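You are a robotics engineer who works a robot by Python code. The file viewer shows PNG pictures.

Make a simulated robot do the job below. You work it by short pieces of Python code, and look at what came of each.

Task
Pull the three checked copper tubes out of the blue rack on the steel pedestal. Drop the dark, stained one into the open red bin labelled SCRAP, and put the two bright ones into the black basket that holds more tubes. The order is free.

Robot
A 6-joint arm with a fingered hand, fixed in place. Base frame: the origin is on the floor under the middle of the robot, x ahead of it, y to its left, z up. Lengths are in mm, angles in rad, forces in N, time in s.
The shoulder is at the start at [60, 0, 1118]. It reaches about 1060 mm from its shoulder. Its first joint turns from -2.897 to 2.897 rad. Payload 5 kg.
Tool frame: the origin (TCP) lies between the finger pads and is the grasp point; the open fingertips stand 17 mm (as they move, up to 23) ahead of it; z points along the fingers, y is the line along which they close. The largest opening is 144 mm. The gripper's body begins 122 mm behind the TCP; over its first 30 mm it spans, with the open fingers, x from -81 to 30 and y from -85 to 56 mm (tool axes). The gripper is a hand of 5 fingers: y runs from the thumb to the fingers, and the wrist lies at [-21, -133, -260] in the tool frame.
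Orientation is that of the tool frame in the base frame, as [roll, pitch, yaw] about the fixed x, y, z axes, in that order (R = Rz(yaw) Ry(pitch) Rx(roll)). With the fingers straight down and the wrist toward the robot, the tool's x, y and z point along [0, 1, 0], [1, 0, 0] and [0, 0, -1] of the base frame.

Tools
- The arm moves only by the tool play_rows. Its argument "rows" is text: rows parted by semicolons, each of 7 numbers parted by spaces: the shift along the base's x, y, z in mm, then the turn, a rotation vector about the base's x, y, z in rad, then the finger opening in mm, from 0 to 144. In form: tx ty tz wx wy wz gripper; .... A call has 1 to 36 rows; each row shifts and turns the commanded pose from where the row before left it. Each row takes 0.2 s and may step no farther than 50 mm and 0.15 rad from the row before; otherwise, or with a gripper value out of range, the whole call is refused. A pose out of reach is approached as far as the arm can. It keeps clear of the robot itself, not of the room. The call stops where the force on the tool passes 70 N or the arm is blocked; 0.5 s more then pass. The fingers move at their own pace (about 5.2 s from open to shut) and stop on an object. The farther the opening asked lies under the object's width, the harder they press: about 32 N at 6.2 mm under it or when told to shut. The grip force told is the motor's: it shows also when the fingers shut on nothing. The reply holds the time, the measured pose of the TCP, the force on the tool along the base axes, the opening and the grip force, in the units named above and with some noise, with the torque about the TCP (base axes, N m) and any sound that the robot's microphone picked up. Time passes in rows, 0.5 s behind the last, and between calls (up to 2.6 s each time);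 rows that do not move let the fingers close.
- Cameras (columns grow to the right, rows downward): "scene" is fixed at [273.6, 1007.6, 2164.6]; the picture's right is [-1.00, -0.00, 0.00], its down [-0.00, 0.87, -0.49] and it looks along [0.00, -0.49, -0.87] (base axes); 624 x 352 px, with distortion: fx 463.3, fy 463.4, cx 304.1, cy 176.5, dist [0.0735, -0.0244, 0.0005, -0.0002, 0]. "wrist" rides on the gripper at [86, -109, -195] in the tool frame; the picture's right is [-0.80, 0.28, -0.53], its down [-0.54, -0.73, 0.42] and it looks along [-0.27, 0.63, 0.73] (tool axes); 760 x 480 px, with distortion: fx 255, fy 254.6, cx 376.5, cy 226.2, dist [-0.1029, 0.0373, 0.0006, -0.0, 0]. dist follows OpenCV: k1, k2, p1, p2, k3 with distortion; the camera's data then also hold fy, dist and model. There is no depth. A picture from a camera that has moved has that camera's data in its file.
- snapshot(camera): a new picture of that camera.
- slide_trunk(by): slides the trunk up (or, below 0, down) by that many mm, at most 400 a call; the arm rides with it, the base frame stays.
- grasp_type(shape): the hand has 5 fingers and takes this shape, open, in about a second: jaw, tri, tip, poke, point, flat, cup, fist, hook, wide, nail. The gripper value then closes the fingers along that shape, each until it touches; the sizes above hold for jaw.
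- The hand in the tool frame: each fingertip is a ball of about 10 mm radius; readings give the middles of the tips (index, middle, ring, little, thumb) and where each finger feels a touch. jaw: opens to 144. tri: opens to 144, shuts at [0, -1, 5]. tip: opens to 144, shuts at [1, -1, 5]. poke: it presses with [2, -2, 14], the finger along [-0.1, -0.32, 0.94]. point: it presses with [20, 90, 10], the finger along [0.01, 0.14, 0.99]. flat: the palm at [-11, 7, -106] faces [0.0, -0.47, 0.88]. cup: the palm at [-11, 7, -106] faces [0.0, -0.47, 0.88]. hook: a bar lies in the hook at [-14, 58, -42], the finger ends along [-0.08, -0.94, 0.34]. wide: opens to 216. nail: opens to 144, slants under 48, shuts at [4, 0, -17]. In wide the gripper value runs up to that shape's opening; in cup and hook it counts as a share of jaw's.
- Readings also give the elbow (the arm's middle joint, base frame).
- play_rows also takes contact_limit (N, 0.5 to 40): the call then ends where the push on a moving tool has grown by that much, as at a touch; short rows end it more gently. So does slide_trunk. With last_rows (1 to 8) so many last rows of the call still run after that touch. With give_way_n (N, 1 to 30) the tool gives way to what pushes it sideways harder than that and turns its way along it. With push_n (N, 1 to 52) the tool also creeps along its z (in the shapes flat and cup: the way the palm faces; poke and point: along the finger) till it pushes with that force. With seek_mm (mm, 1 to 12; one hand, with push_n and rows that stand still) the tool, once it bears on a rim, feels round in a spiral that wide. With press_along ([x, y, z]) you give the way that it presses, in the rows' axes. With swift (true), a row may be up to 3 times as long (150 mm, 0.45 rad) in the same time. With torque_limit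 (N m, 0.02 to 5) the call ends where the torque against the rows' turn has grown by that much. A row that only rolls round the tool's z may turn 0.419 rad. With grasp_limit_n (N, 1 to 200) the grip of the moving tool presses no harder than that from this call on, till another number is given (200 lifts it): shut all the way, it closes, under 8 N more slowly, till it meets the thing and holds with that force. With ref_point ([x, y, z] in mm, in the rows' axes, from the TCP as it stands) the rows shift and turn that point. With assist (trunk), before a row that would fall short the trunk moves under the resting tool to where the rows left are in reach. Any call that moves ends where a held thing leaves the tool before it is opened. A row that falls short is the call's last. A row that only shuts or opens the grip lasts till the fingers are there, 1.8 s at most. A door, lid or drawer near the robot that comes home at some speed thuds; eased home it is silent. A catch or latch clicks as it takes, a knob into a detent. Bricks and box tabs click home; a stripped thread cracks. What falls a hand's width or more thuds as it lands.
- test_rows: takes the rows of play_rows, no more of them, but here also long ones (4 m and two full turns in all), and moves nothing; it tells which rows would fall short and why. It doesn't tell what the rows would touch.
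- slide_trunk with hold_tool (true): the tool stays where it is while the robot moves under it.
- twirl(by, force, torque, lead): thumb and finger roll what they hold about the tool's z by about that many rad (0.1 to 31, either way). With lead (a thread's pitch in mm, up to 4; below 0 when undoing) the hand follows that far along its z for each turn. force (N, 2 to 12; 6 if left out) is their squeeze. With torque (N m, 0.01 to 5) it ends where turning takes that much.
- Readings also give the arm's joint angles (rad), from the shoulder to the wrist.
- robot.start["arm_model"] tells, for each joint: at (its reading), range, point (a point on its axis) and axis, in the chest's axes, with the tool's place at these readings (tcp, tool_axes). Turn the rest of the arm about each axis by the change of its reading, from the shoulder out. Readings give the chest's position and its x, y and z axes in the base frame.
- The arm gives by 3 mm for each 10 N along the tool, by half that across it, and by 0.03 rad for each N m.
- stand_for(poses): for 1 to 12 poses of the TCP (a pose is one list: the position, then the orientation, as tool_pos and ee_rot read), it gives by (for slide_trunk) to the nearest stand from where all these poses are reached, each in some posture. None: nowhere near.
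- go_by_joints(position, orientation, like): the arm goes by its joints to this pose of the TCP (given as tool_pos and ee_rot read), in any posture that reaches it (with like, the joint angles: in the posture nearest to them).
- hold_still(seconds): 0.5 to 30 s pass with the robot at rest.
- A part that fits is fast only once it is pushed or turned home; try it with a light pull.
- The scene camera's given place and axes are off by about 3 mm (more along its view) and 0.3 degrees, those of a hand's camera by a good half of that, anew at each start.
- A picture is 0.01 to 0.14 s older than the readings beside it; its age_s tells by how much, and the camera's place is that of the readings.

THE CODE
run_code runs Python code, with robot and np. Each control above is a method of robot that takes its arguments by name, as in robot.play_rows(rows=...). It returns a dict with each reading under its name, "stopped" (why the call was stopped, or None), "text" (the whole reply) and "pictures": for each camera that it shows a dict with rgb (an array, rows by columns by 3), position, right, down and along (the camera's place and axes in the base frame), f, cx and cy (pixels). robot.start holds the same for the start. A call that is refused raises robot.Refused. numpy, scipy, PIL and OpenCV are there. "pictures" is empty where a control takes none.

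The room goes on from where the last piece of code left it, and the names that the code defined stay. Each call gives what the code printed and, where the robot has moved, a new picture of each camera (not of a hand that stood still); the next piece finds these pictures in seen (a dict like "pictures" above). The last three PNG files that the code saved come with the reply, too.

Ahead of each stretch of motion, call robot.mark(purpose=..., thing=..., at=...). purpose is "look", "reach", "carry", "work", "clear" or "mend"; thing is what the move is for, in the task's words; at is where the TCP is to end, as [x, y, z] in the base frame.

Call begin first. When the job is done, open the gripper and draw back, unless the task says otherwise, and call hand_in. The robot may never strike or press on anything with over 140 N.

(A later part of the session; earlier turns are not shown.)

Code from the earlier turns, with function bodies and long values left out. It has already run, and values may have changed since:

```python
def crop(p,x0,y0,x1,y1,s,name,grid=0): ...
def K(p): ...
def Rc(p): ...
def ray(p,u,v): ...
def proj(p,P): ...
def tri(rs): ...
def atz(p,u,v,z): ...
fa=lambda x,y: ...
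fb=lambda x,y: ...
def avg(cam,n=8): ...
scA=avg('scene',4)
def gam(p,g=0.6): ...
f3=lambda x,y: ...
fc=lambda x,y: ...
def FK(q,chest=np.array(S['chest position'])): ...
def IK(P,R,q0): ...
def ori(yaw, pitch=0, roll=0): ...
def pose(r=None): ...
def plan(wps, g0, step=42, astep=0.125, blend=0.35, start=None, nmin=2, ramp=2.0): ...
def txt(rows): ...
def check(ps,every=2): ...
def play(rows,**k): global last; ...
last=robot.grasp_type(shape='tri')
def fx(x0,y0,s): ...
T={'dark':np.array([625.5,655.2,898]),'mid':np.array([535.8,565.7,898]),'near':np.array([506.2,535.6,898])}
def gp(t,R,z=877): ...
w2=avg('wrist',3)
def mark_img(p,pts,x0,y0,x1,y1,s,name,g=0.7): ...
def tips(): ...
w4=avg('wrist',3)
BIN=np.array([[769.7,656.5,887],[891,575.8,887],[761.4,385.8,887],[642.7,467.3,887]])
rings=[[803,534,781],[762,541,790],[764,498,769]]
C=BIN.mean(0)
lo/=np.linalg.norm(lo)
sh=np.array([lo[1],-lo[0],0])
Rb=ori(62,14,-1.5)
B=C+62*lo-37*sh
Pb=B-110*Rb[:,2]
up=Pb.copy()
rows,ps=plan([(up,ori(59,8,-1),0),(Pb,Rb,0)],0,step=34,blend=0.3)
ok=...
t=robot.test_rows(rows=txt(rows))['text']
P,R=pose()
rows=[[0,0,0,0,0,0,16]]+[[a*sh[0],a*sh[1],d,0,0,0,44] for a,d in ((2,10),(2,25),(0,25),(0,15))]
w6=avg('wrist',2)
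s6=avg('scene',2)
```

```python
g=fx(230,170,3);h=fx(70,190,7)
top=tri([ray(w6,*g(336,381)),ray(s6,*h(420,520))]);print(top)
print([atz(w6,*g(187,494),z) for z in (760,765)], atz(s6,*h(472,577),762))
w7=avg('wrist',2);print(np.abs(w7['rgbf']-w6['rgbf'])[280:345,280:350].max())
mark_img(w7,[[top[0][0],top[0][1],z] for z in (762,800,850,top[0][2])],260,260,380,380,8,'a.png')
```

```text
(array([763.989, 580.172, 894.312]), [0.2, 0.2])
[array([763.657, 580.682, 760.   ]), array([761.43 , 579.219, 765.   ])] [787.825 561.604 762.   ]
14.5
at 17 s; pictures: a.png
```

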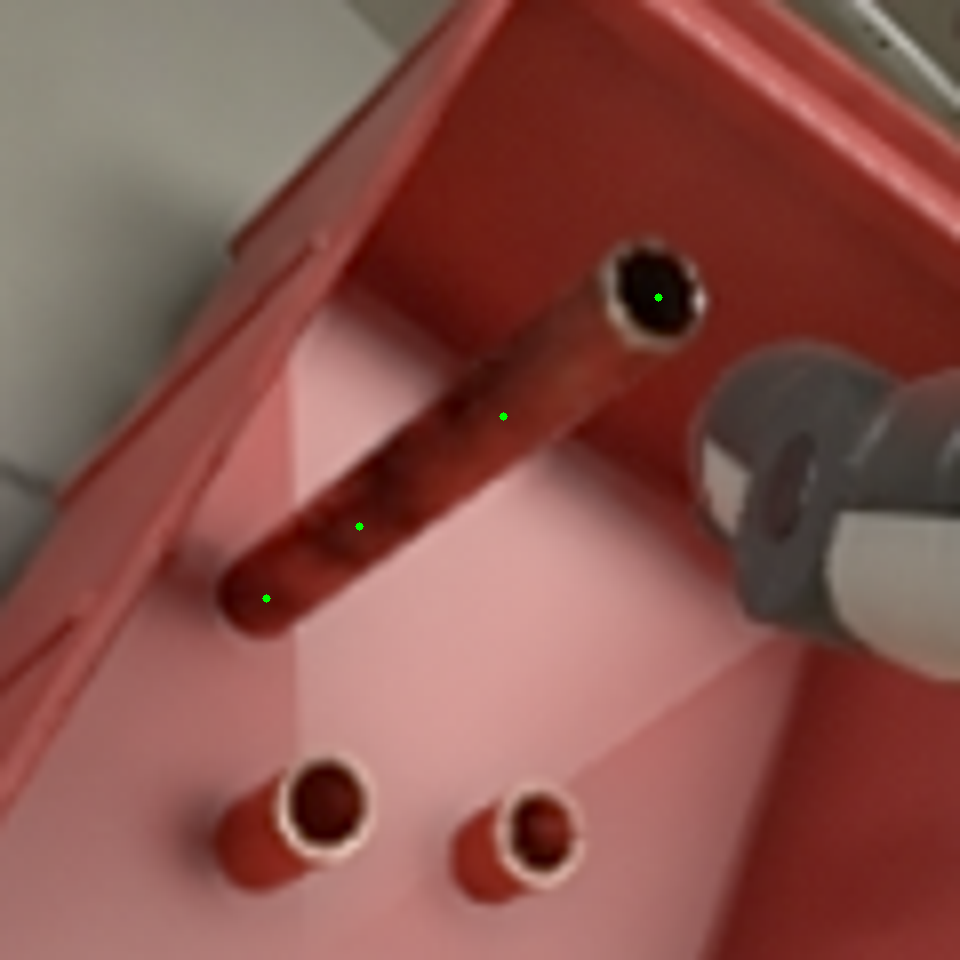

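```python
def ring(c,r=8,n=16): return [np.array(c)+[r*np.cos(a),r*np.sin(a),0] for a in np.linspace(0,2*np.pi,n,endpoint=False)]
T['mid']=np.array([535.3,565.3,899]);T['near']=np.array([505.6,535.3,899])
mark_img(w2,ring(T['mid']),270,410,340,480,10,'a.png')
mark_img(w4,ring(T['mid'])+ring(T['near']),195,380,285,480,9,'b.png')
Rm=ori(115);Pm=gp('mid',Rm,878)
rows,ps=plan([(Pm+[0,0,82],Rm,38),(Pm,Rm,38)],44,step=36,blend=0.35);check(ps,1)
print(robot.test_rows(rows=txt(rows))['text']);print((T['near']-Pm)@Rm)
```

```text
0 [758. 568. 953.] q [-0.56  1.07  0.    0.79  0.57  0.68 -1.2 ] err 0.0 elb [ 339.  176. 1255.] wr [ 682.  391. 1174.] g 44
1 [751. 568. 953.] q [-0.56  1.06  0.    0.81  0.57  0.7  -1.23] err 0.0 elb [ 338.  175. 1258.] wr [ 680.  390. 1176.] g 44
2 [730. 567. 954.] q [-0.56  1.03  0.    0.84  0.58  0.77 -1.33] err 0.0 elb [ 335.  174. 1266.] wr [ 675.  390. 1181.] g 43
3 [702. 567. 955.] q [-0.57  1.01  0.    0.88  0.56  0.86 -1.45] err 0.0 elb [ 330.  173. 1275.] wr [ 669.  391. 1188.] g 42
4 [674. 566. 956.] q [-0.58  0.98  0.    0.9   0.53  0.95 -1.55] err 0.0 elb [ 325.  174. 1282.] wr [ 662.  396. 1194.] g 42
5 [646. 566. 957.] q [-0.6   0.97  0.    0.91  0.49  1.05 -1.64] err 0.0 elb [ 320.  176. 1287.] wr [ 654.  402. 1200.] g 41
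6 [618. 565. 957.] q [-0.61  0.95  0.    0.92  0.44  1.14 -1.72] err 0.0 elb [ 316.  180. 1291.] wr [ 645.  411. 1206.] g 40
7 [591. 565. 958.] q [-0.63  0.94  0.    0.93  0.39  1.23 -1.8 ] err 0.0 elb [ 310.  184. 1294.] wr [ 635.  423. 1211.] g 39
8 [563. 564. 959.] q [-0.66  0.94  0.    0.93  0.33  1.33 -1.88] err 0.0 elb [ 305.  189. 1297.] wr [ 624.  436. 1216.] g 39
9 [538. 564. 946.] q [-0.68  0.94  0.    0.94  0.29  1.38 -1.96] err 0.0 elb [ 301.  196. 1295.] wr [ 613.  450. 1206.] g 38
10 [536. 563. 912.] q [-0.69  0.98  0.    0.97  0.33  1.33 -1.98] err 0.0 elb [ 305.  200. 1284.] wr [ 611.  452. 1172.] g 38
11 [536. 563. 887.] q [-0.69  1.01  0.    0.98  0.35  1.29 -2.  ] err 0.0 elb [ 308.  203. 1275.] wr [ 611.  452. 1147.] g 38
12 [536. 563. 878.] q [-0.69  1.02  0.    0.98  0.36  1.28 -2.  ] err 0.0 elb [ 310.  204. 1271.] wr [ 611.  452. 1138.] g 38
every row is in reach
fingertips at the last pose, as now bent (base frame): [[511.0, 588.0, 873.0], [533.0, 598.0, 873.0], [572.0, 570.0, 957.0], [588.0, 576.0, 966.0], [550.0, 534.0, 874.0]]
[ 39.196 -12.837 -21.   ]
at 17 s; pictures: scene, wrist, a.png, b.png
```

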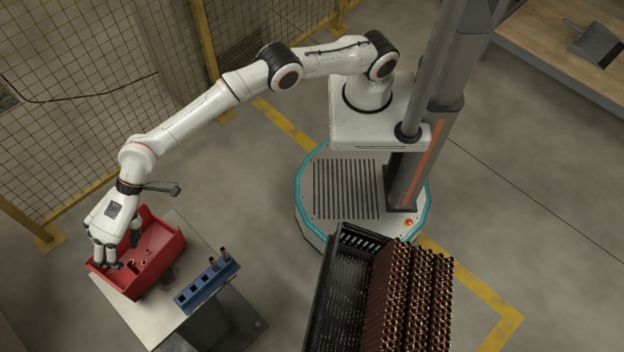

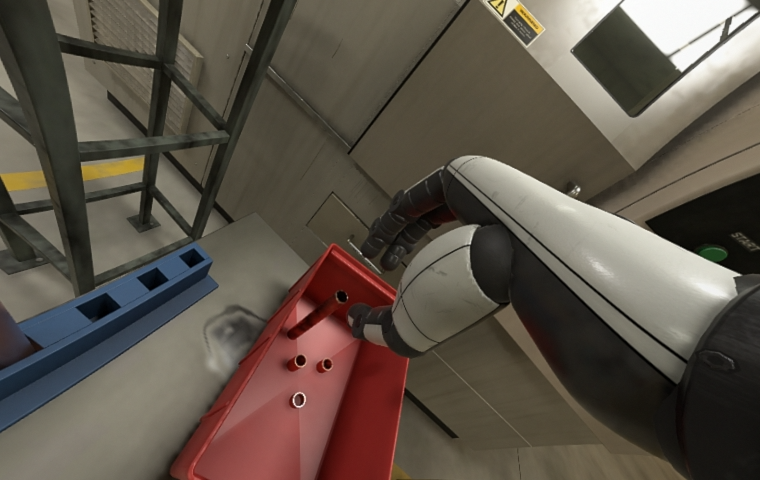

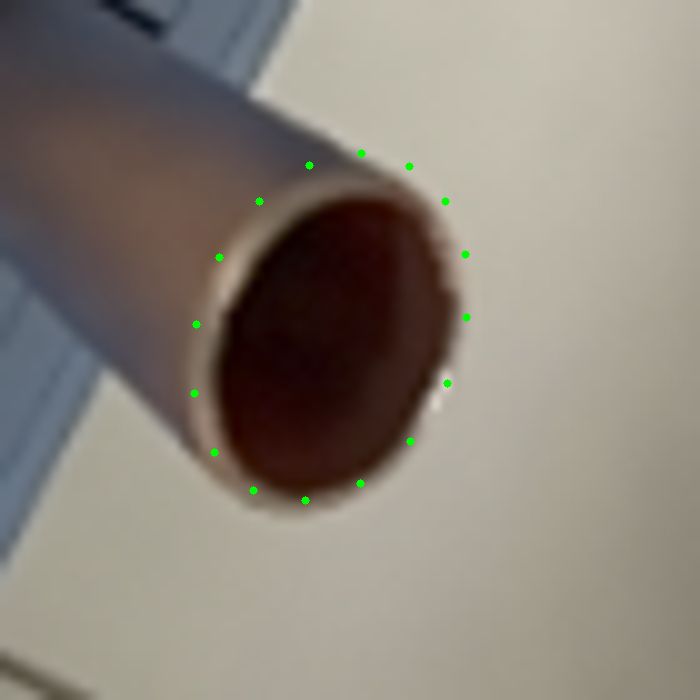

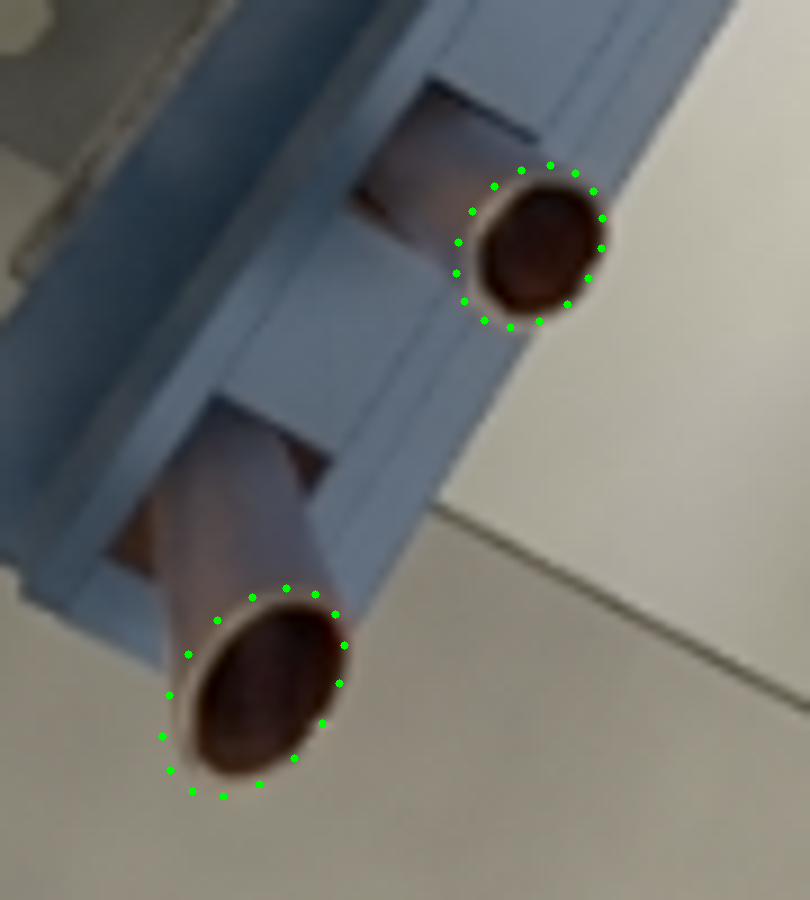

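```python
T['mid']=np.array([535.6,565.0,899]);T['near']=np.array([505.9,535.2,899])
Rm=ori(115);Pm=gp('mid',Rm,878)
rows,ps=plan([(Pm+[0,0,92],Rm,38),(Pm,Rm,38)],44,step=36,blend=0.33,ramp=3)
robot.mark(purpose='reach',thing='first bright copper tube',at=Pm.round().tolist())
r8=play(rows)
w8=avg('wrist',2)
mark_img(w8,np.vstack([tips()[[0,1,4]],T['mid'],T['near'],pose()[0]]),290,210,430,320,8,'a.png')
print((T['mid']-pose()[0])@pose()[1])
```

```text
t: 20.4
tool_pos: [535.1, 564.6, 879.2]
ee_rot: [3.138, -0.003, -2.706]
force: [0.6, 0.1, -0.1]
moment: [0.01, 0.01, 0.03]
finger_gap: 38.2
finger_force: 0.0
shape: tri
fingertips: [[11.9, 29.1, 6.3], [-12.3, 28.3, 5.0], [-35.3, -10.3, -79.1], [-50.3, -13.2, -87.1], [0.1, -29.9, 4.8]]
joint angles: [-0.686, 1.011, 0.0, 0.981, 0.365, 1.285, -2.004]
elbow: [308.1, 205.2, 1271.4]
joints allow a turn about the tool's z of: [0.873, -0.349]
trunk travel left (down, up): [-527.0, 63.0]
chest position: [1.7, 1.8, 1117.4]
chest axes: [[1.0, 0.0001, -0.0013], [-0.0001, 1.0, -0.002], [0.0013, 0.002, 1.0]]
[ -0.563   0.223 -19.801]
at 20 s; pictures: scene, wrist, a.png
```

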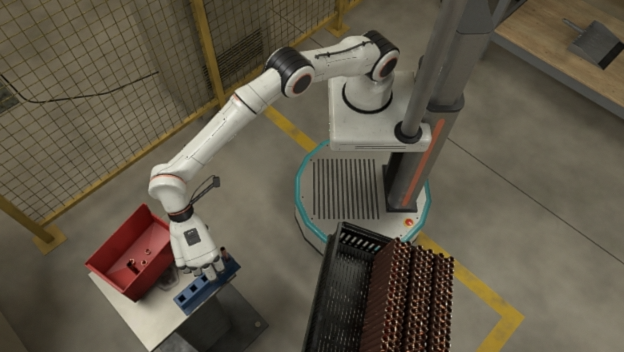

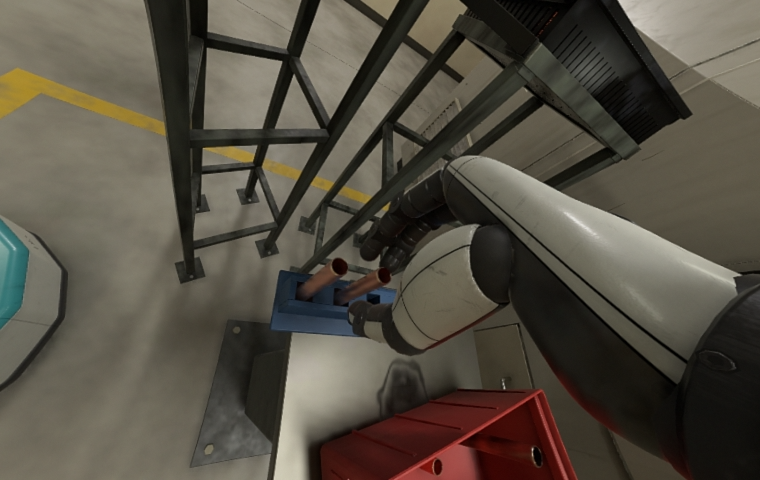

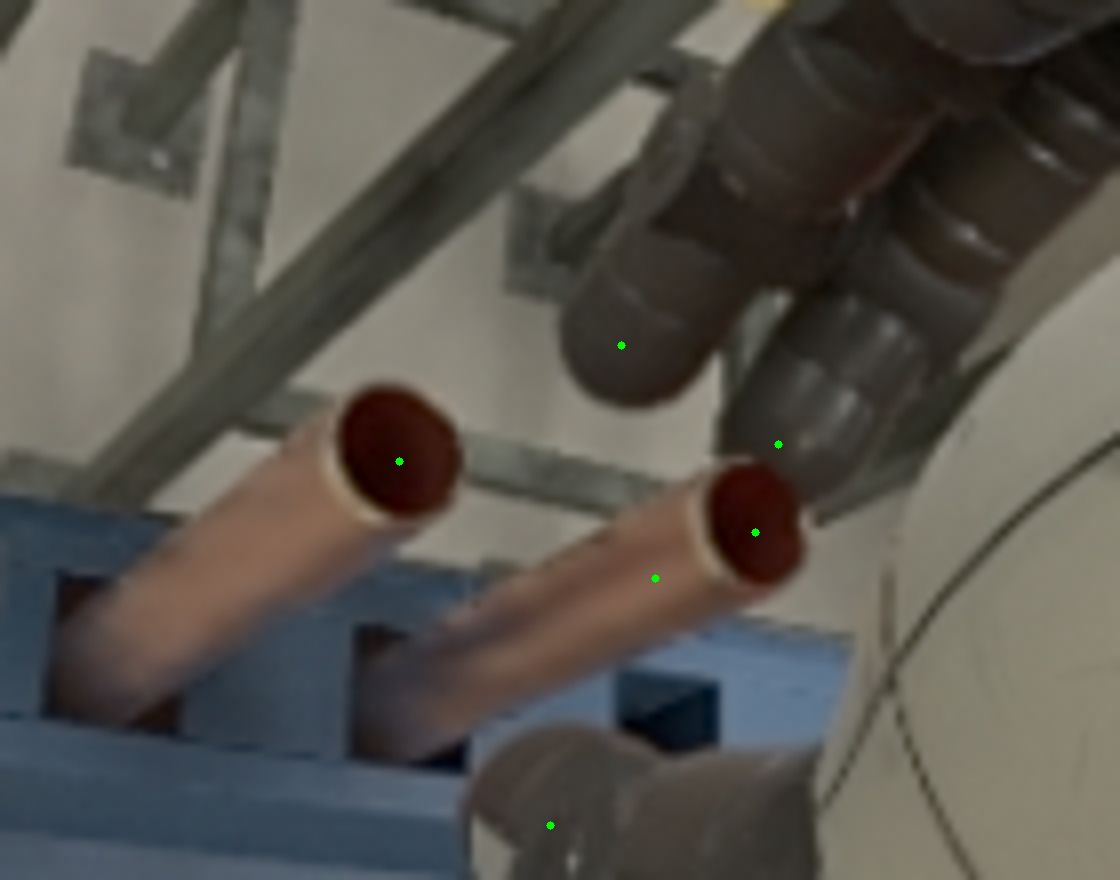

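```python
r9=play([[0,0,0,0,0,0,0]],grasp_limit_n=14)
print(tri([ray(w4,100,22),ray(w8,541,42)]),tri([ray(w4,338,3),ray(w8,640,148)]))
def camat(P,R):
    P0,R0=pose(r8);q=dict(w8);Rt=R@R0.T
    q['position']=P+Rt@(w8['position']-P0)
    for k in('right','down','along'): q[k]=Rt@w8[k]
    return q
pts=[[190,560,1150],[290,950,1150],[-80,630,1100],[20,1020,1100],[440,850,1200],[720,1100,1200],[500,1310,1200],[230,1060,1200]]
for P,yaw in (([400,580,1330],100),([380,580,1330],85),([330,600,1340],80)):
    print(P,yaw,proj(camat(np.array(P,float),ori(yaw)),pts).round().tolist(),IK(np.array(P,float),ori(yaw),last['joint angles']))
crop(gam(w8,0.5),430,0,720,180,4,'a.png')
```

```text
t: 22.5
tool_pos: [535.1, 564.5, 879.0]
ee_rot: [3.138, -0.001, -2.706]
force: [-0.3, 0.4, -0.7]
mean force: [-0.14, -0.04, 0.11]
moment: [0.02, 0.02, 0.02]
finger_gap: 2.3
finger_force: 11.2
shape: tri
fingertips: [[10.8, 5.8, 6.5], [-13.6, 12.0, 6.8], [-34.1, -9.0, -86.8], [-52.8, -10.3, -95.3], [0.2, -15.7, 3.2]]
touch: [[5.0, 3.2, 6.5], [-7.8, 6.2, 6.4], -, -, [-0.7, -7.3, 4.6]]
joint angles: [-0.686, 1.009, 0.0, 0.983, 0.367, 1.283, -2.005]
elbow: [308.1, 205.2, 1271.4]
joints allow a turn about the tool's z of: [0.873, -0.349]
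trunk travel left (down, up): [-527.0, 63.0]
chest position: [1.7, 1.7, 1117.4]
chest axes: [[1.0, 0.0, -0.0013], [0.0, 1.0, -0.002], [0.0013, 0.002, 1.0]]
(array([ 437.188,  856.884, 1064.477]), [1.5, 1.5]) (array([ 669.543, 1072.494, 1075.031]), [0.1, 0.1])
[400, 580, 1330] 100 [[177.0, 227.0], [365.0, 151.0], [71.0, 94.0], [291.0, 81.0], [410.0, 209.0], [507.0, 224.0], [468.0, 141.0], [377.0, 104.0]] (array([-0.868,  0.608,  0.   ,  0.542, -0.118,  1.877, -1.378]), np.float64(4.833964113131871e-13))
[380, 580, 1330] 85 [[163.0, 269.0], [334.0, 136.0], [-87.0, 124.0], [233.0, 68.0], [393.0, 189.0], [482.0, 182.0], [432.0, 103.0], [336.0, 81.0]] (array([-0.935,  0.4  ,  0.   ,  0.866, -0.135,  1.573, -1.004]), np.float64(3.4115970549681334e-13))
[330, 600, 1340] 80 [[192.0, 313.0], [336.0, 150.0], [-72.0, 190.0], [227.0, 84.0], [400.0, 203.0], [480.0, 182.0], [427.0, 104.0], [333.0, 93.0]] (array([-1.05 ,  0.346,  0.   ,  0.916, -0.225,  1.51 , -0.786]), np.float64(3.3339810502278233e-13))
at 22 s; pictures: scene, wrist, a.png
```

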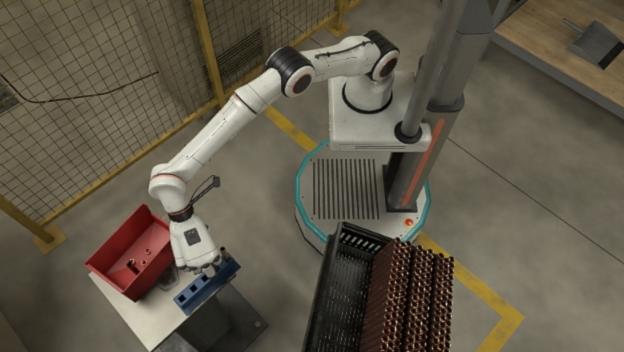

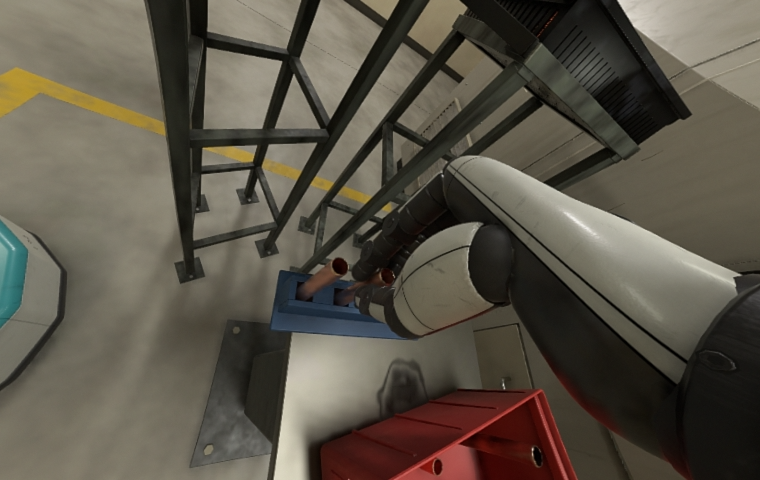

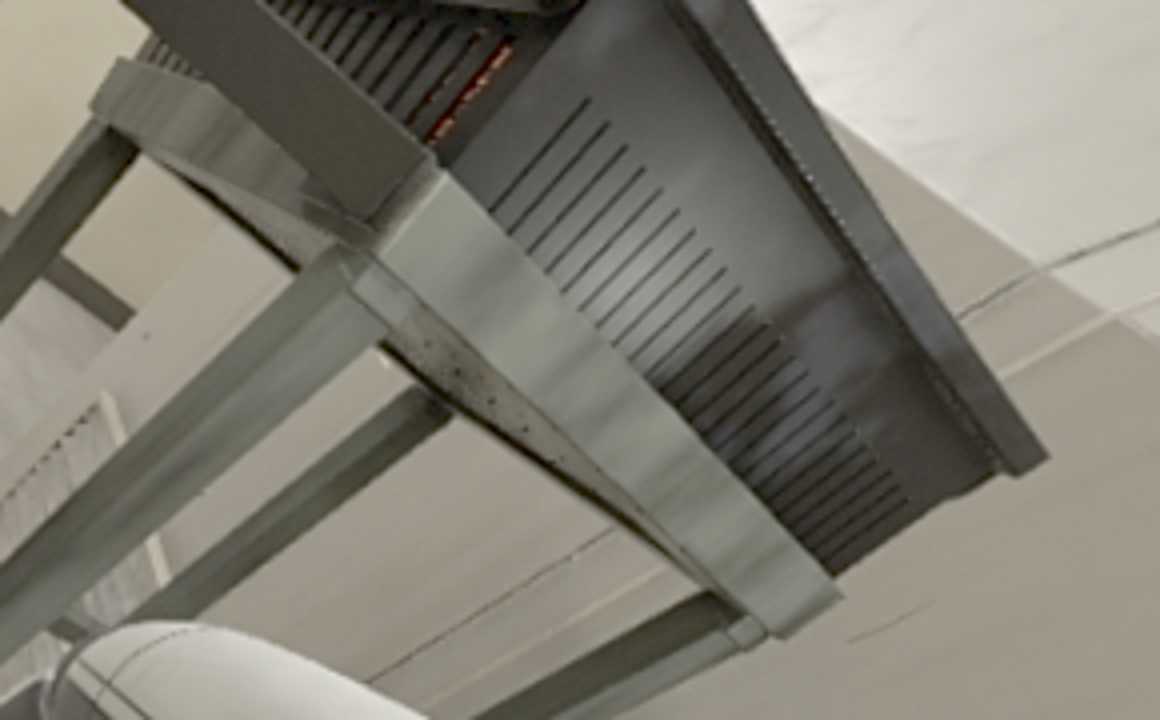

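```python
P,R=pose()
robot.mark(purpose='work',thing='first bright copper tube (pull it out of the blue rack)',at=(P+[0,0,155]).round().tolist())
r10=play([[0,0,d,0,0,0,0] for d in (5,10,14,18,24,32,32,20)])
print(r10['touch'])
if r10['stopped'] is None and r10['text'].split('touch:')[1].split('\n')[0].count('[')>=4:
    V=np.array([350,590,1335.])
    rows,ps=plan([(V,ori(88),0)],0,step=42);check(ps,3)
    robot.mark(purpose='carry',thing='first bright copper tube to the black basket',at=V.tolist())
    r11=play(rows)
    w11=avg('wrist',4);s11=avg('scene',3)
    crop(gam(w11,0.55),0,0,560,400,3,'a.png')
```

```text
t: 24.6
tool_pos: [536.6, 563.7, 1033.1]
ee_rot: [3.138, -0.001, -2.706]
force: [0.0, -0.5, -1.0]
moment: [-0.01, 0.03, 0.0]
finger_gap: 3.1
finger_force: 13.9
shape: tri
fingertips: [[12.9, 4.5, 5.5], [-13.6, 12.0, 6.8], [-35.8, -6.0, -93.3], [-52.0, -7.4, -99.5], [0.7, -14.2, 3.9]]
touch: [[5.4, 4.1, 5.1], [-8.4, 7.6, 4.9], -, -, [-0.1, -5.9, 3.4]]
joint angles: [-0.682, 0.887, 0.0, 0.817, 0.188, 1.566, -1.915]
elbow: [293.2, 187.3, 1307.2]
joints allow a turn about the tool's z of: [2.793, -0.175]
trunk travel left (down, up): [-527.0, 63.0]
chest position: [1.7, 1.7, 1117.3]
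chest axes: [[1.0, 0.0, -0.0013], [0.0, 1.0, -0.002], [0.0013, 0.002, 1.0]]
[[5.4, 4.1, 5.1], [-8.4, 7.6, 4.9], None, None, [-0.1, -5.9, 3.4]]
0 [ 537.  564. 1033.] q [-0.68  0.9   0.    0.81  0.19  1.57 -1.91] err 0.0 elb [ 294.  191. 1309.] wr [ 613.  451. 1293.] g 0
3 [ 495.  570. 1100.] q [-0.73  0.7   0.    0.97  0.2   1.48 -1.73] err 0.0 elb [ 253.  174. 1363.] wr [ 559.  450. 1360.] g 0
6 [ 433.  578. 1201.] q [-0.82  0.5   0.    1.04  0.12  1.45 -1.43] err 0.0 elb [ 200.  150. 1410.] wr [ 477.  450. 1461.] g 0
9 [ 371.  587. 1301.] q [-0.94  0.4   0.    0.95 -0.06  1.53 -1.11] err 0.0 elb [ 163.  139. 1430.] wr [ 394.  454. 1562.] g 0
11 [ 350.  590. 1335.] q [-0.98  0.39  0.    0.87 -0.14  1.59 -1.01] err 0.0 elb [ 156.  142. 1431.] wr [ 367.  456. 1595.] g 0
t: 27.7
tool_pos: [349.9, 588.9, 1335.9]
ee_rot: [3.14, 0.001, 3.107]
force: [0.3, 0.5, -1.2]
moment: [-0.03, -0.03, -0.02]
finger_gap: 3.5
finger_force: 9.9
shape: tri
fingertips: [[13.7, 4.3, 5.9], [-12.2, 12.4, 4.3], [-35.8, -6.0, -93.3], [-52.0, -7.4, -99.5], [-0.9, -14.9, 4.0]]
touch: [[5.2, 2.4, 5.2], [-6.4, 7.1, 5.0], -, -, [-0.4, -6.0, 3.8]]
joint angles: [-0.977, 0.382, 0.0, 0.867, -0.136, 1.59, -1.018]
elbow: [151.6, 142.8, 1429.3]
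joints allow a turn about the tool's z of: [1.571, -0.349]
trunk travel left (down, up): [-527.0, 63.0]
chest position: [0.2, 1.7, 1118.7]
chest axes: [[1.0, 0.0, -0.0005], [0.0, 1.0, -0.0019], [0.0005, 0.0019, 1.0]]
at 28 s; pictures: scene, wrist, a.png
```

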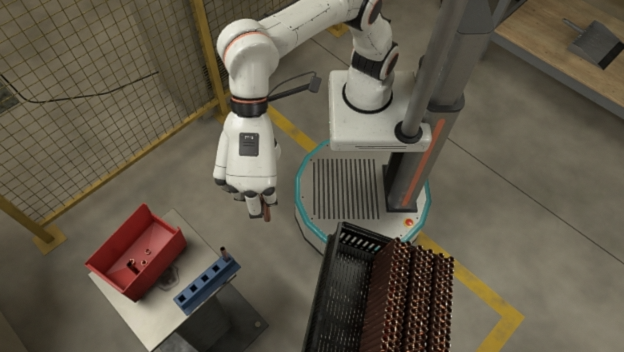

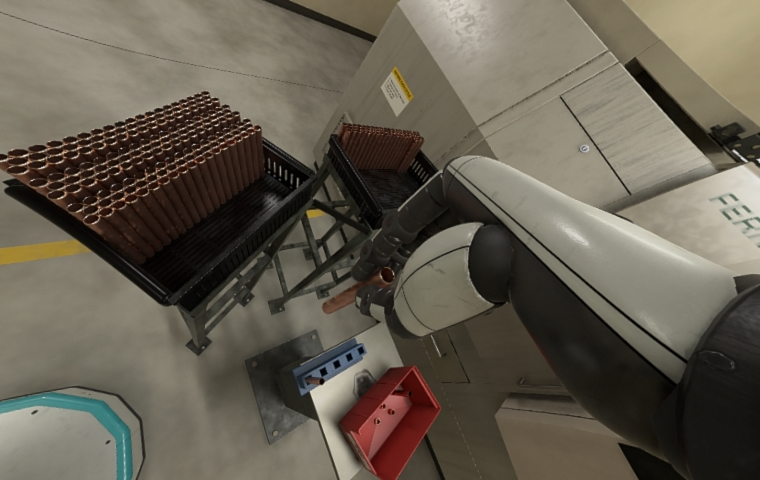

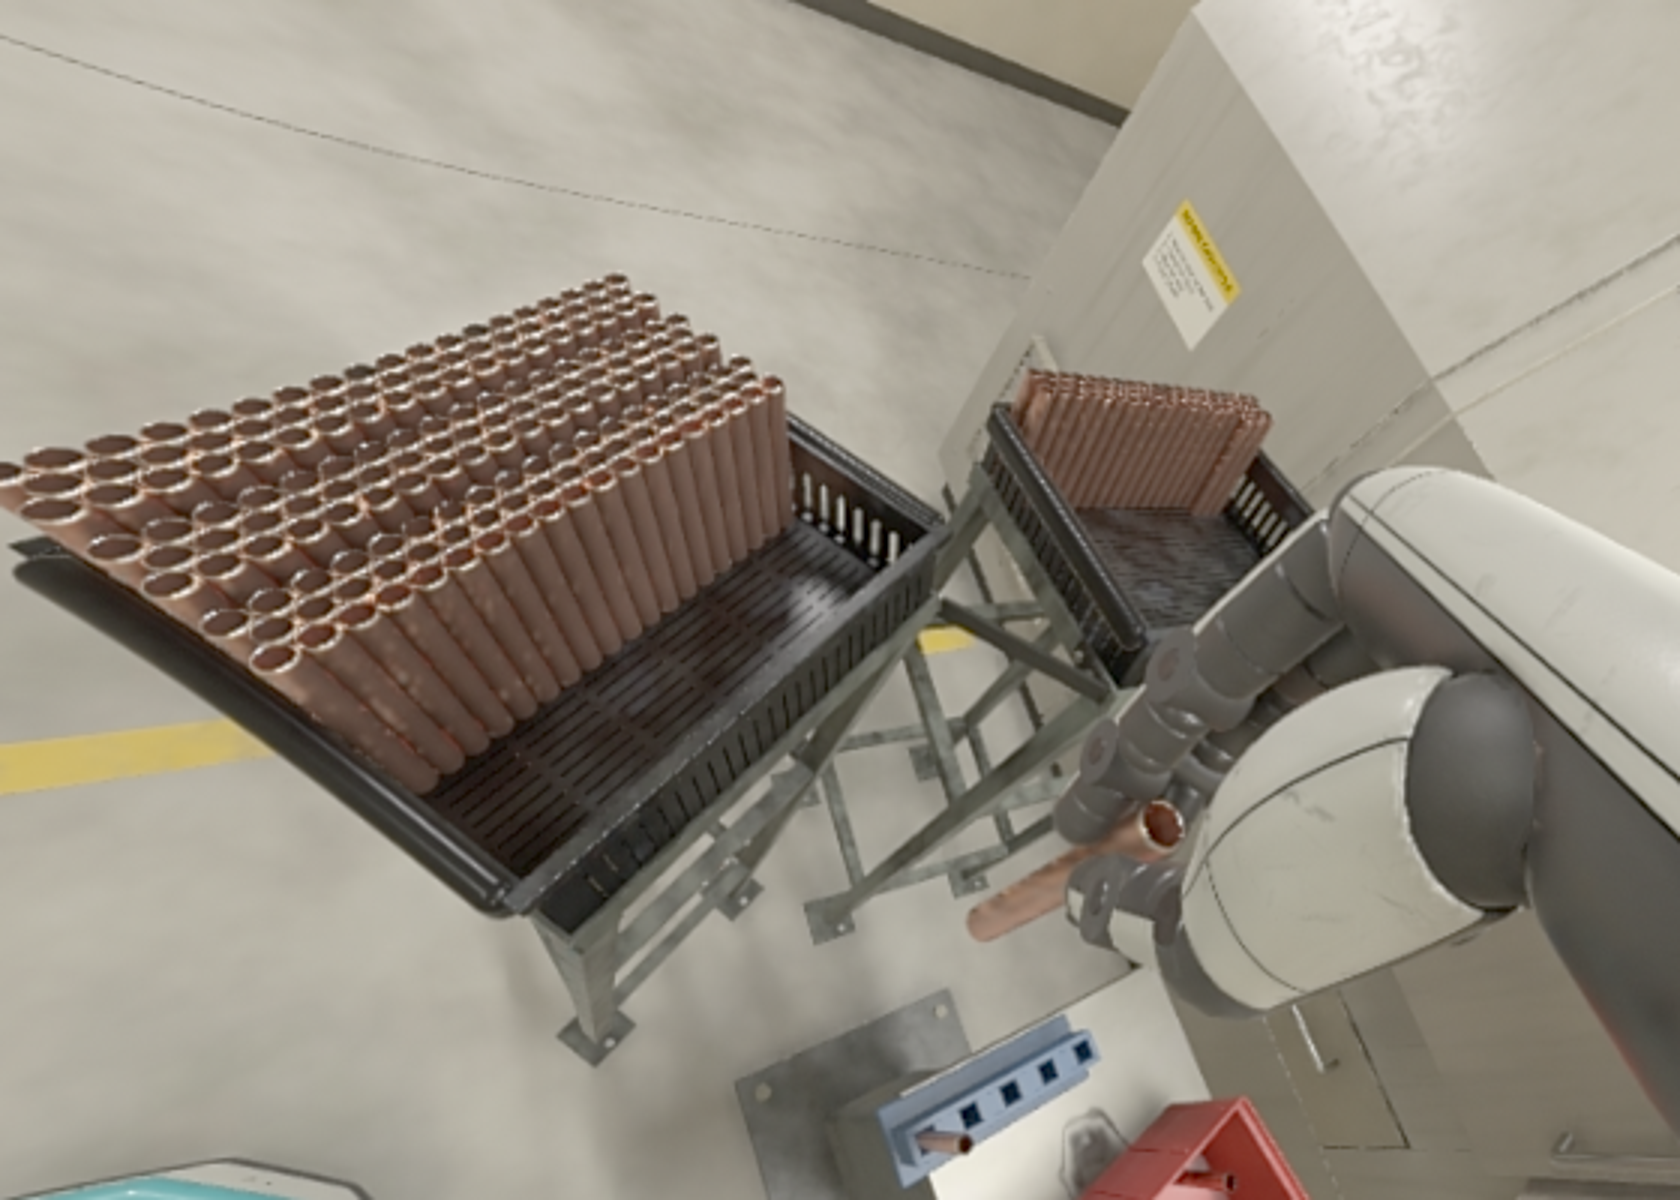

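```python
crop(gam(w11,0.55),315,105,455,225,8,'a.png')
crop(gam(w11,0.5),60,110,340,340,5,'b.png')
pp={'frame corner':((292,212),(580,950)),'rim corner':((358,137),(517,908)),'tube top':((705,240),(275,657)),'tube top 3':((767,263),(228,622)),'tube top 4':((838,285),(168,585)),'tube top 6':((897,308),(113,546)),'tube top 7':((965,332),(50,511)),'tube base':((560,350),(432,785))}
for k,(a,b) in pp.items(): print(k,*tri([ray(scA,*fc(*a)),ray(w11,*f3(*b))]))
crop(gam(s11,0.45),290,212,410,352,8,'c.png')
```

```text
frame corner [ 209.146  542.573 1012.875] [0.6, 0.6]
rim corner [ 183.971  539.385 1088.927] [1.5, 1.5]
tube top [  45.618  589.939 1105.533] [3.1, 3.1]
tube top 3 [  20.283  597.005 1098.987] [3.2, 3.2]
tube top 4 [  -8.833  603.322 1091.179] [2.9, 2.9]
tube top 6 [ -33.076  610.906 1087.331] [3.8, 3.8]
tube top 7 [ -61.575  617.389 1077.284] [3.4, 3.4]
tube base [ 87.98  593.546 981.476] [3.3, 3.3]
at 28 s; pictures: a.png, b.png, c.png
```

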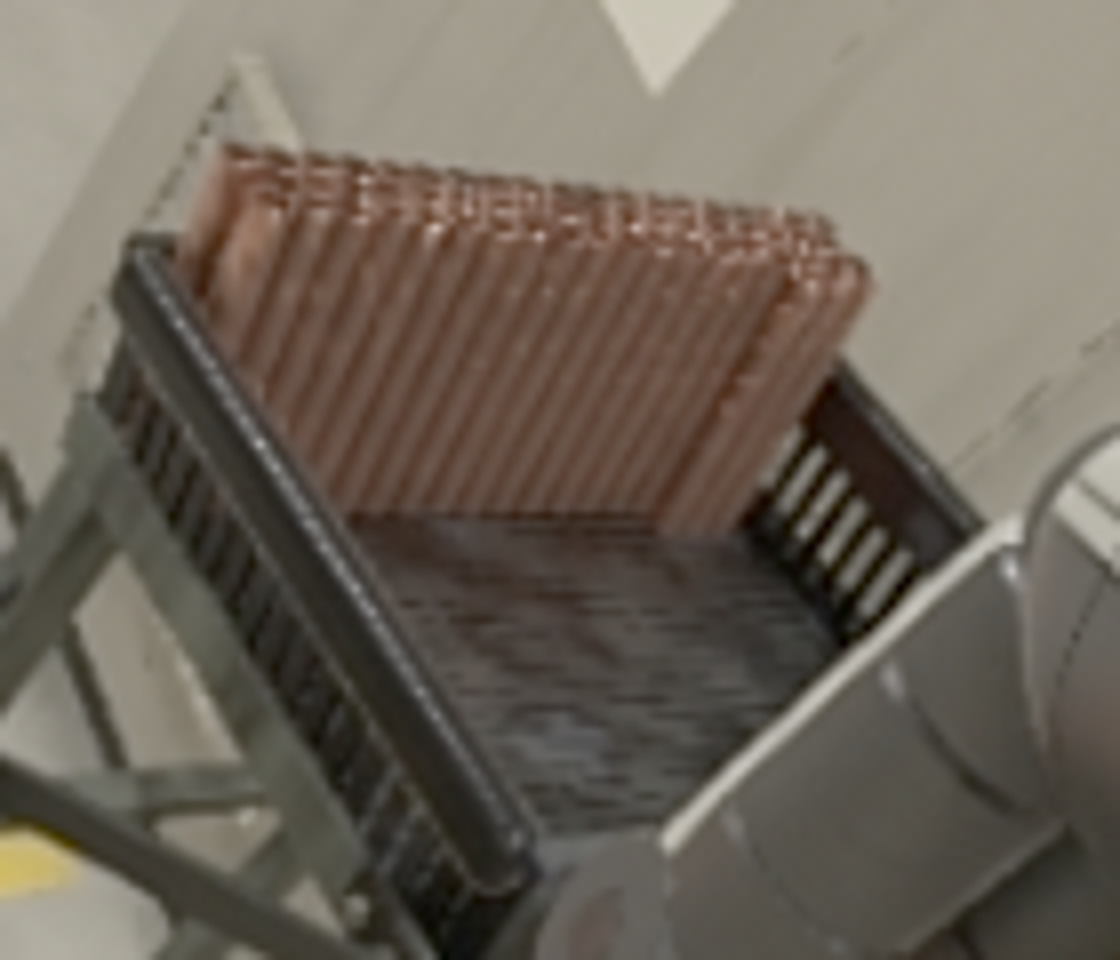

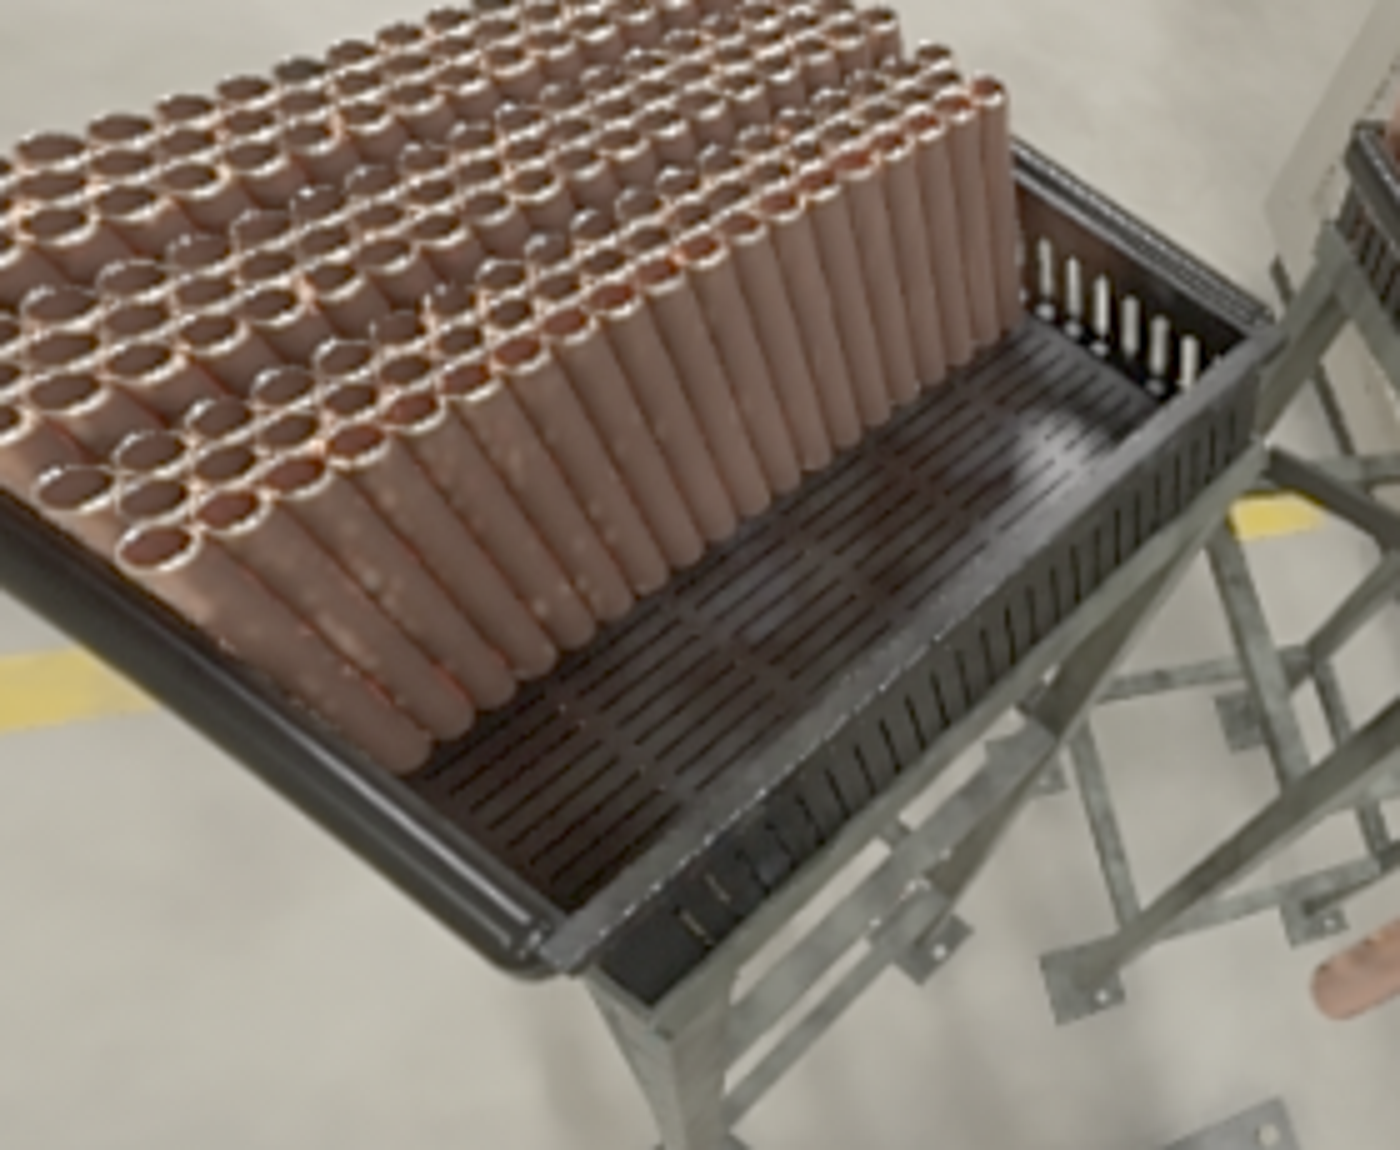

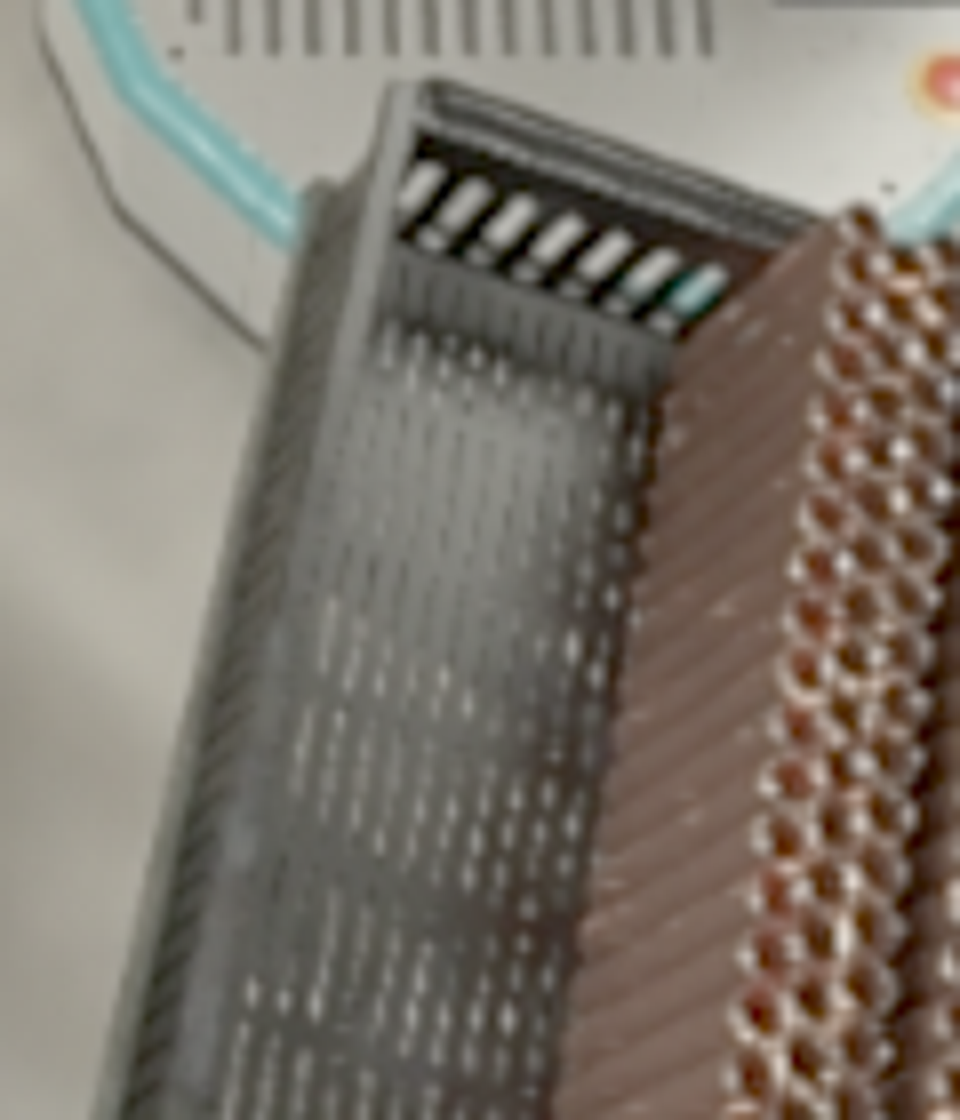

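```python
a=np.radians(75.5);U=np.array([np.cos(a),np.sin(a),0]);H=np.array([-U[1],U[0],0]);Z=np.array([0,0,1.]);tl=np.radians(14)
Vv=H*np.cos(tl)-Z*np.sin(tl);N=H*np.sin(tl)+Z*np.cos(tl)
O=np.array([45.6,591,1105.5])-134*N;print(O)
bk=lambda u,v,n:O+u*U+v*Vv+n*N
pts=[bk(u,0,134) for u in np.arange(19)*16.4]+[bk(u,-8,0) for u in np.arange(19)*16.4]+[bk(u,-126,82) for u in np.arange(0,320,30)]+[bk(310,v,0) for v in (-10,-40,-70,-100)]
mark_img(w11,pts,60,110,340,340,5,'a.png',0.5)
def place(u,h,pitch,yaw=75.5,clear=12):
    R=ori(yaw,pitch);B=O+u*U+h*H+Z*(-h*np.tan(tl)+clear+8*np.sin(np.radians(pitch)))
    return B-R@np.array([-2,1,113]),R
for pi in (20,25,30,35):
    P,R=place(230,-36,pi);print(pi,P,IK(P,R,[-1.5,.4,0,1.4,-.6,.8,0]))
Pp,Rp=place(230,-36,28)
up=Pp.copy();up[2]=1265
rows,ps=plan([(up,ori(77,18),0),(Pp,Rp,0)],0,step=38,blend=0.35,ramp=2.5);check(ps,1)
for P,R,g in ps:
    b=P+113*R[:,2];c=P+R@np.array([86,-109,-195]);print('bottom u %.0f h %.0f z %.0f | cam u %.0f h %.0f z %.0f'%((b-O)@U,(b-O)@H,b[2],(c-O)@U,(c-O)@H,c[2]))
print(robot.test_rows(rows=txt(rows))['text'])
```

```text
[ 76.985 582.883 975.48 ]
20 [ 157.577  758.717 1105.036] (array([-1.455,  0.353,  0.   ,  1.642, -0.694,  0.224,  0.647]), np.float64(2.6899511077360274e-13))
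25 [ 155.305  749.932 1101.827] (array([-1.462,  0.309,  0.   ,  1.762, -1.662,  0.147,  1.657]), np.float64(8.510505645566061e-14))
30 [ 153.126  741.506 1097.817] (array([-1.468,  0.28 ,  0.   ,  1.869,  0.748, -0.255, -0.549]), np.float64(3.439780119255859e-13))
35 [ 151.056  733.502 1093.035] (array([-1.475,  0.267,  0.   ,  1.962,  0.533, -0.428, -0.242]), np.float64(2.6132507729274997e-13))
0 [ 350.  589. 1336.] q [-0.98  0.39  0.    0.87 -0.14  1.58 -1.01] err 0.0 elb [ 155.  141. 1432.] wr [ 366.  454. 1596.] g 0
1 [ 345.  593. 1334.] q [-0.99  0.37  0.    0.9  -0.13  1.55 -0.99] err 0.0 elb [ 152.  139. 1434.] wr [ 360.  456. 1593.] g 0
2 [ 329.  606. 1328.] q [-1.03  0.34  0.    0.97 -0.1   1.46 -0.92] err 0.0 elb [ 141.  132. 1439.] wr [ 341.  462. 1584.] g 0
3 [ 302.  627. 1319.] q [-1.09  0.29  0.    1.07 -0.08  1.31 -0.81] err 0.0 elb [ 126.  124. 1446.] wr [ 309.  473. 1568.] g 0
4 [ 275.  648. 1309.] q [-1.15  0.26  0.    1.16 -0.07  1.17 -0.69] err 0.0 elb [ 114.  119. 1450.] wr [ 277.  483. 1551.] g 0
5 [ 249.  669. 1299.] q [-1.22  0.24  0.    1.22 -0.08  1.04 -0.57] err 0.0 elb [ 104.  116. 1452.] wr [ 245.  495. 1535.] g 0
6 [ 222.  691. 1290.] q [-1.28  0.24  0.    1.28 -0.11  0.92 -0.43] err 0.0 elb [  96.  116. 1453.] wr [ 212.  506. 1517.] g 0
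7 [ 195.  712. 1280.] q [-1.35  0.24  0.    1.31 -0.17  0.81 -0.27] err 0.0 elb [  88.  119. 1453.] wr [ 179.  518. 1500.] g 0
8 [ 171.  731. 1263.] q [-1.41  0.24  0.    1.37 -0.25  0.68 -0.09] err 0.0 elb [  81.  122. 1452.] wr [ 149.  528. 1474.] g 0
9 [ 157.  743. 1234.] q [-1.44  0.24  0.    1.47 -0.33  0.52  0.1 ] err 0.0 elb [  77.  122. 1453.] wr [ 129.  530. 1434.] g 0
10 [ 154.  745. 1199.] q [-1.45  0.24  0.    1.59 -0.43  0.36  0.3 ] err 0.0 elb [  75.  120. 1453.] wr [ 123.  525. 1390.] g 0
11 [ 154.  745. 1163.] q [-1.46  0.24  0.    1.69 -0.71  0.22  0.65] err 0.0 elb [  75.  123. 1452.] wr [ 120.  518. 1346.] g 0
12 [ 154.  745. 1128.] q [-1.46  0.26  0.    1.77 -1.54  0.14  1.53] err 0.0 elb [  75.  130. 1450.] wr [ 117.  512. 1302.] g 0
13 [ 154.  745. 1107.] q [-1.46  0.28  0.    1.81 -2.14  0.18  2.12] err 0.0 elb [  75.  136. 1447.] wr [ 115.  508. 1276.] g 0
14 [ 154.  745. 1100.] q [-1.47  0.29  0.    1.83 -2.29  0.2   2.26] err 0.0 elb [  76.  138. 1446.] wr [ 115.  507. 1267.] g 0
bottom u 74 h -263 z 1223 | cam u -51 h -202 z 1531
bottom u 78 h -256 z 1221 | cam u -50 h -196 z 1528
bottom u 89 h -237 z 1215 | cam u -45 h -176 z 1519
bottom u 108 h -206 z 1206 | cam u -38 h -142 z 1504
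bottom u 127 h -175 z 1197 | cam u -30 h -108 z 1489
bottom u 145 h -143 z 1188 | cam u -22 h -74 z 1473
bottom u 164 h -112 z 1179 | cam u -13 h -40 z 1458
bottom u 182 h -81 z 1170 | cam u -4 h -6 z 1442
bottom u 200 h -53 z 1155 | cam u 3 h 25 z 1418
bottom u 213 h -36 z 1127 | cam u 4 h 45 z 1380
bottom u 218 h -33 z 1094 | cam u 1 h 49 z 1338
bottom u 222 h -34 z 1060 | cam u -4 h 50 z 1296
bottom u 226 h -34 z 1027 | cam u -8 h 51 z 1254
bottom u 228 h -34 z 1006 | cam u -11 h 52 z 1229
bottom u 229 h -34 z 1000 | cam u -12 h 52 z 1221
every row is in reach
fingertips at the last pose, as now bent (base frame): [[143.0, 756.0, 1097.0], [169.0, 755.0, 1101.0], [177.0, 689.0, 1179.0], [191.0, 680.0, 1184.0], [152.0, 734.0, 1089.0]]
at 28 s; pictures: scene, wrist, a.png
```

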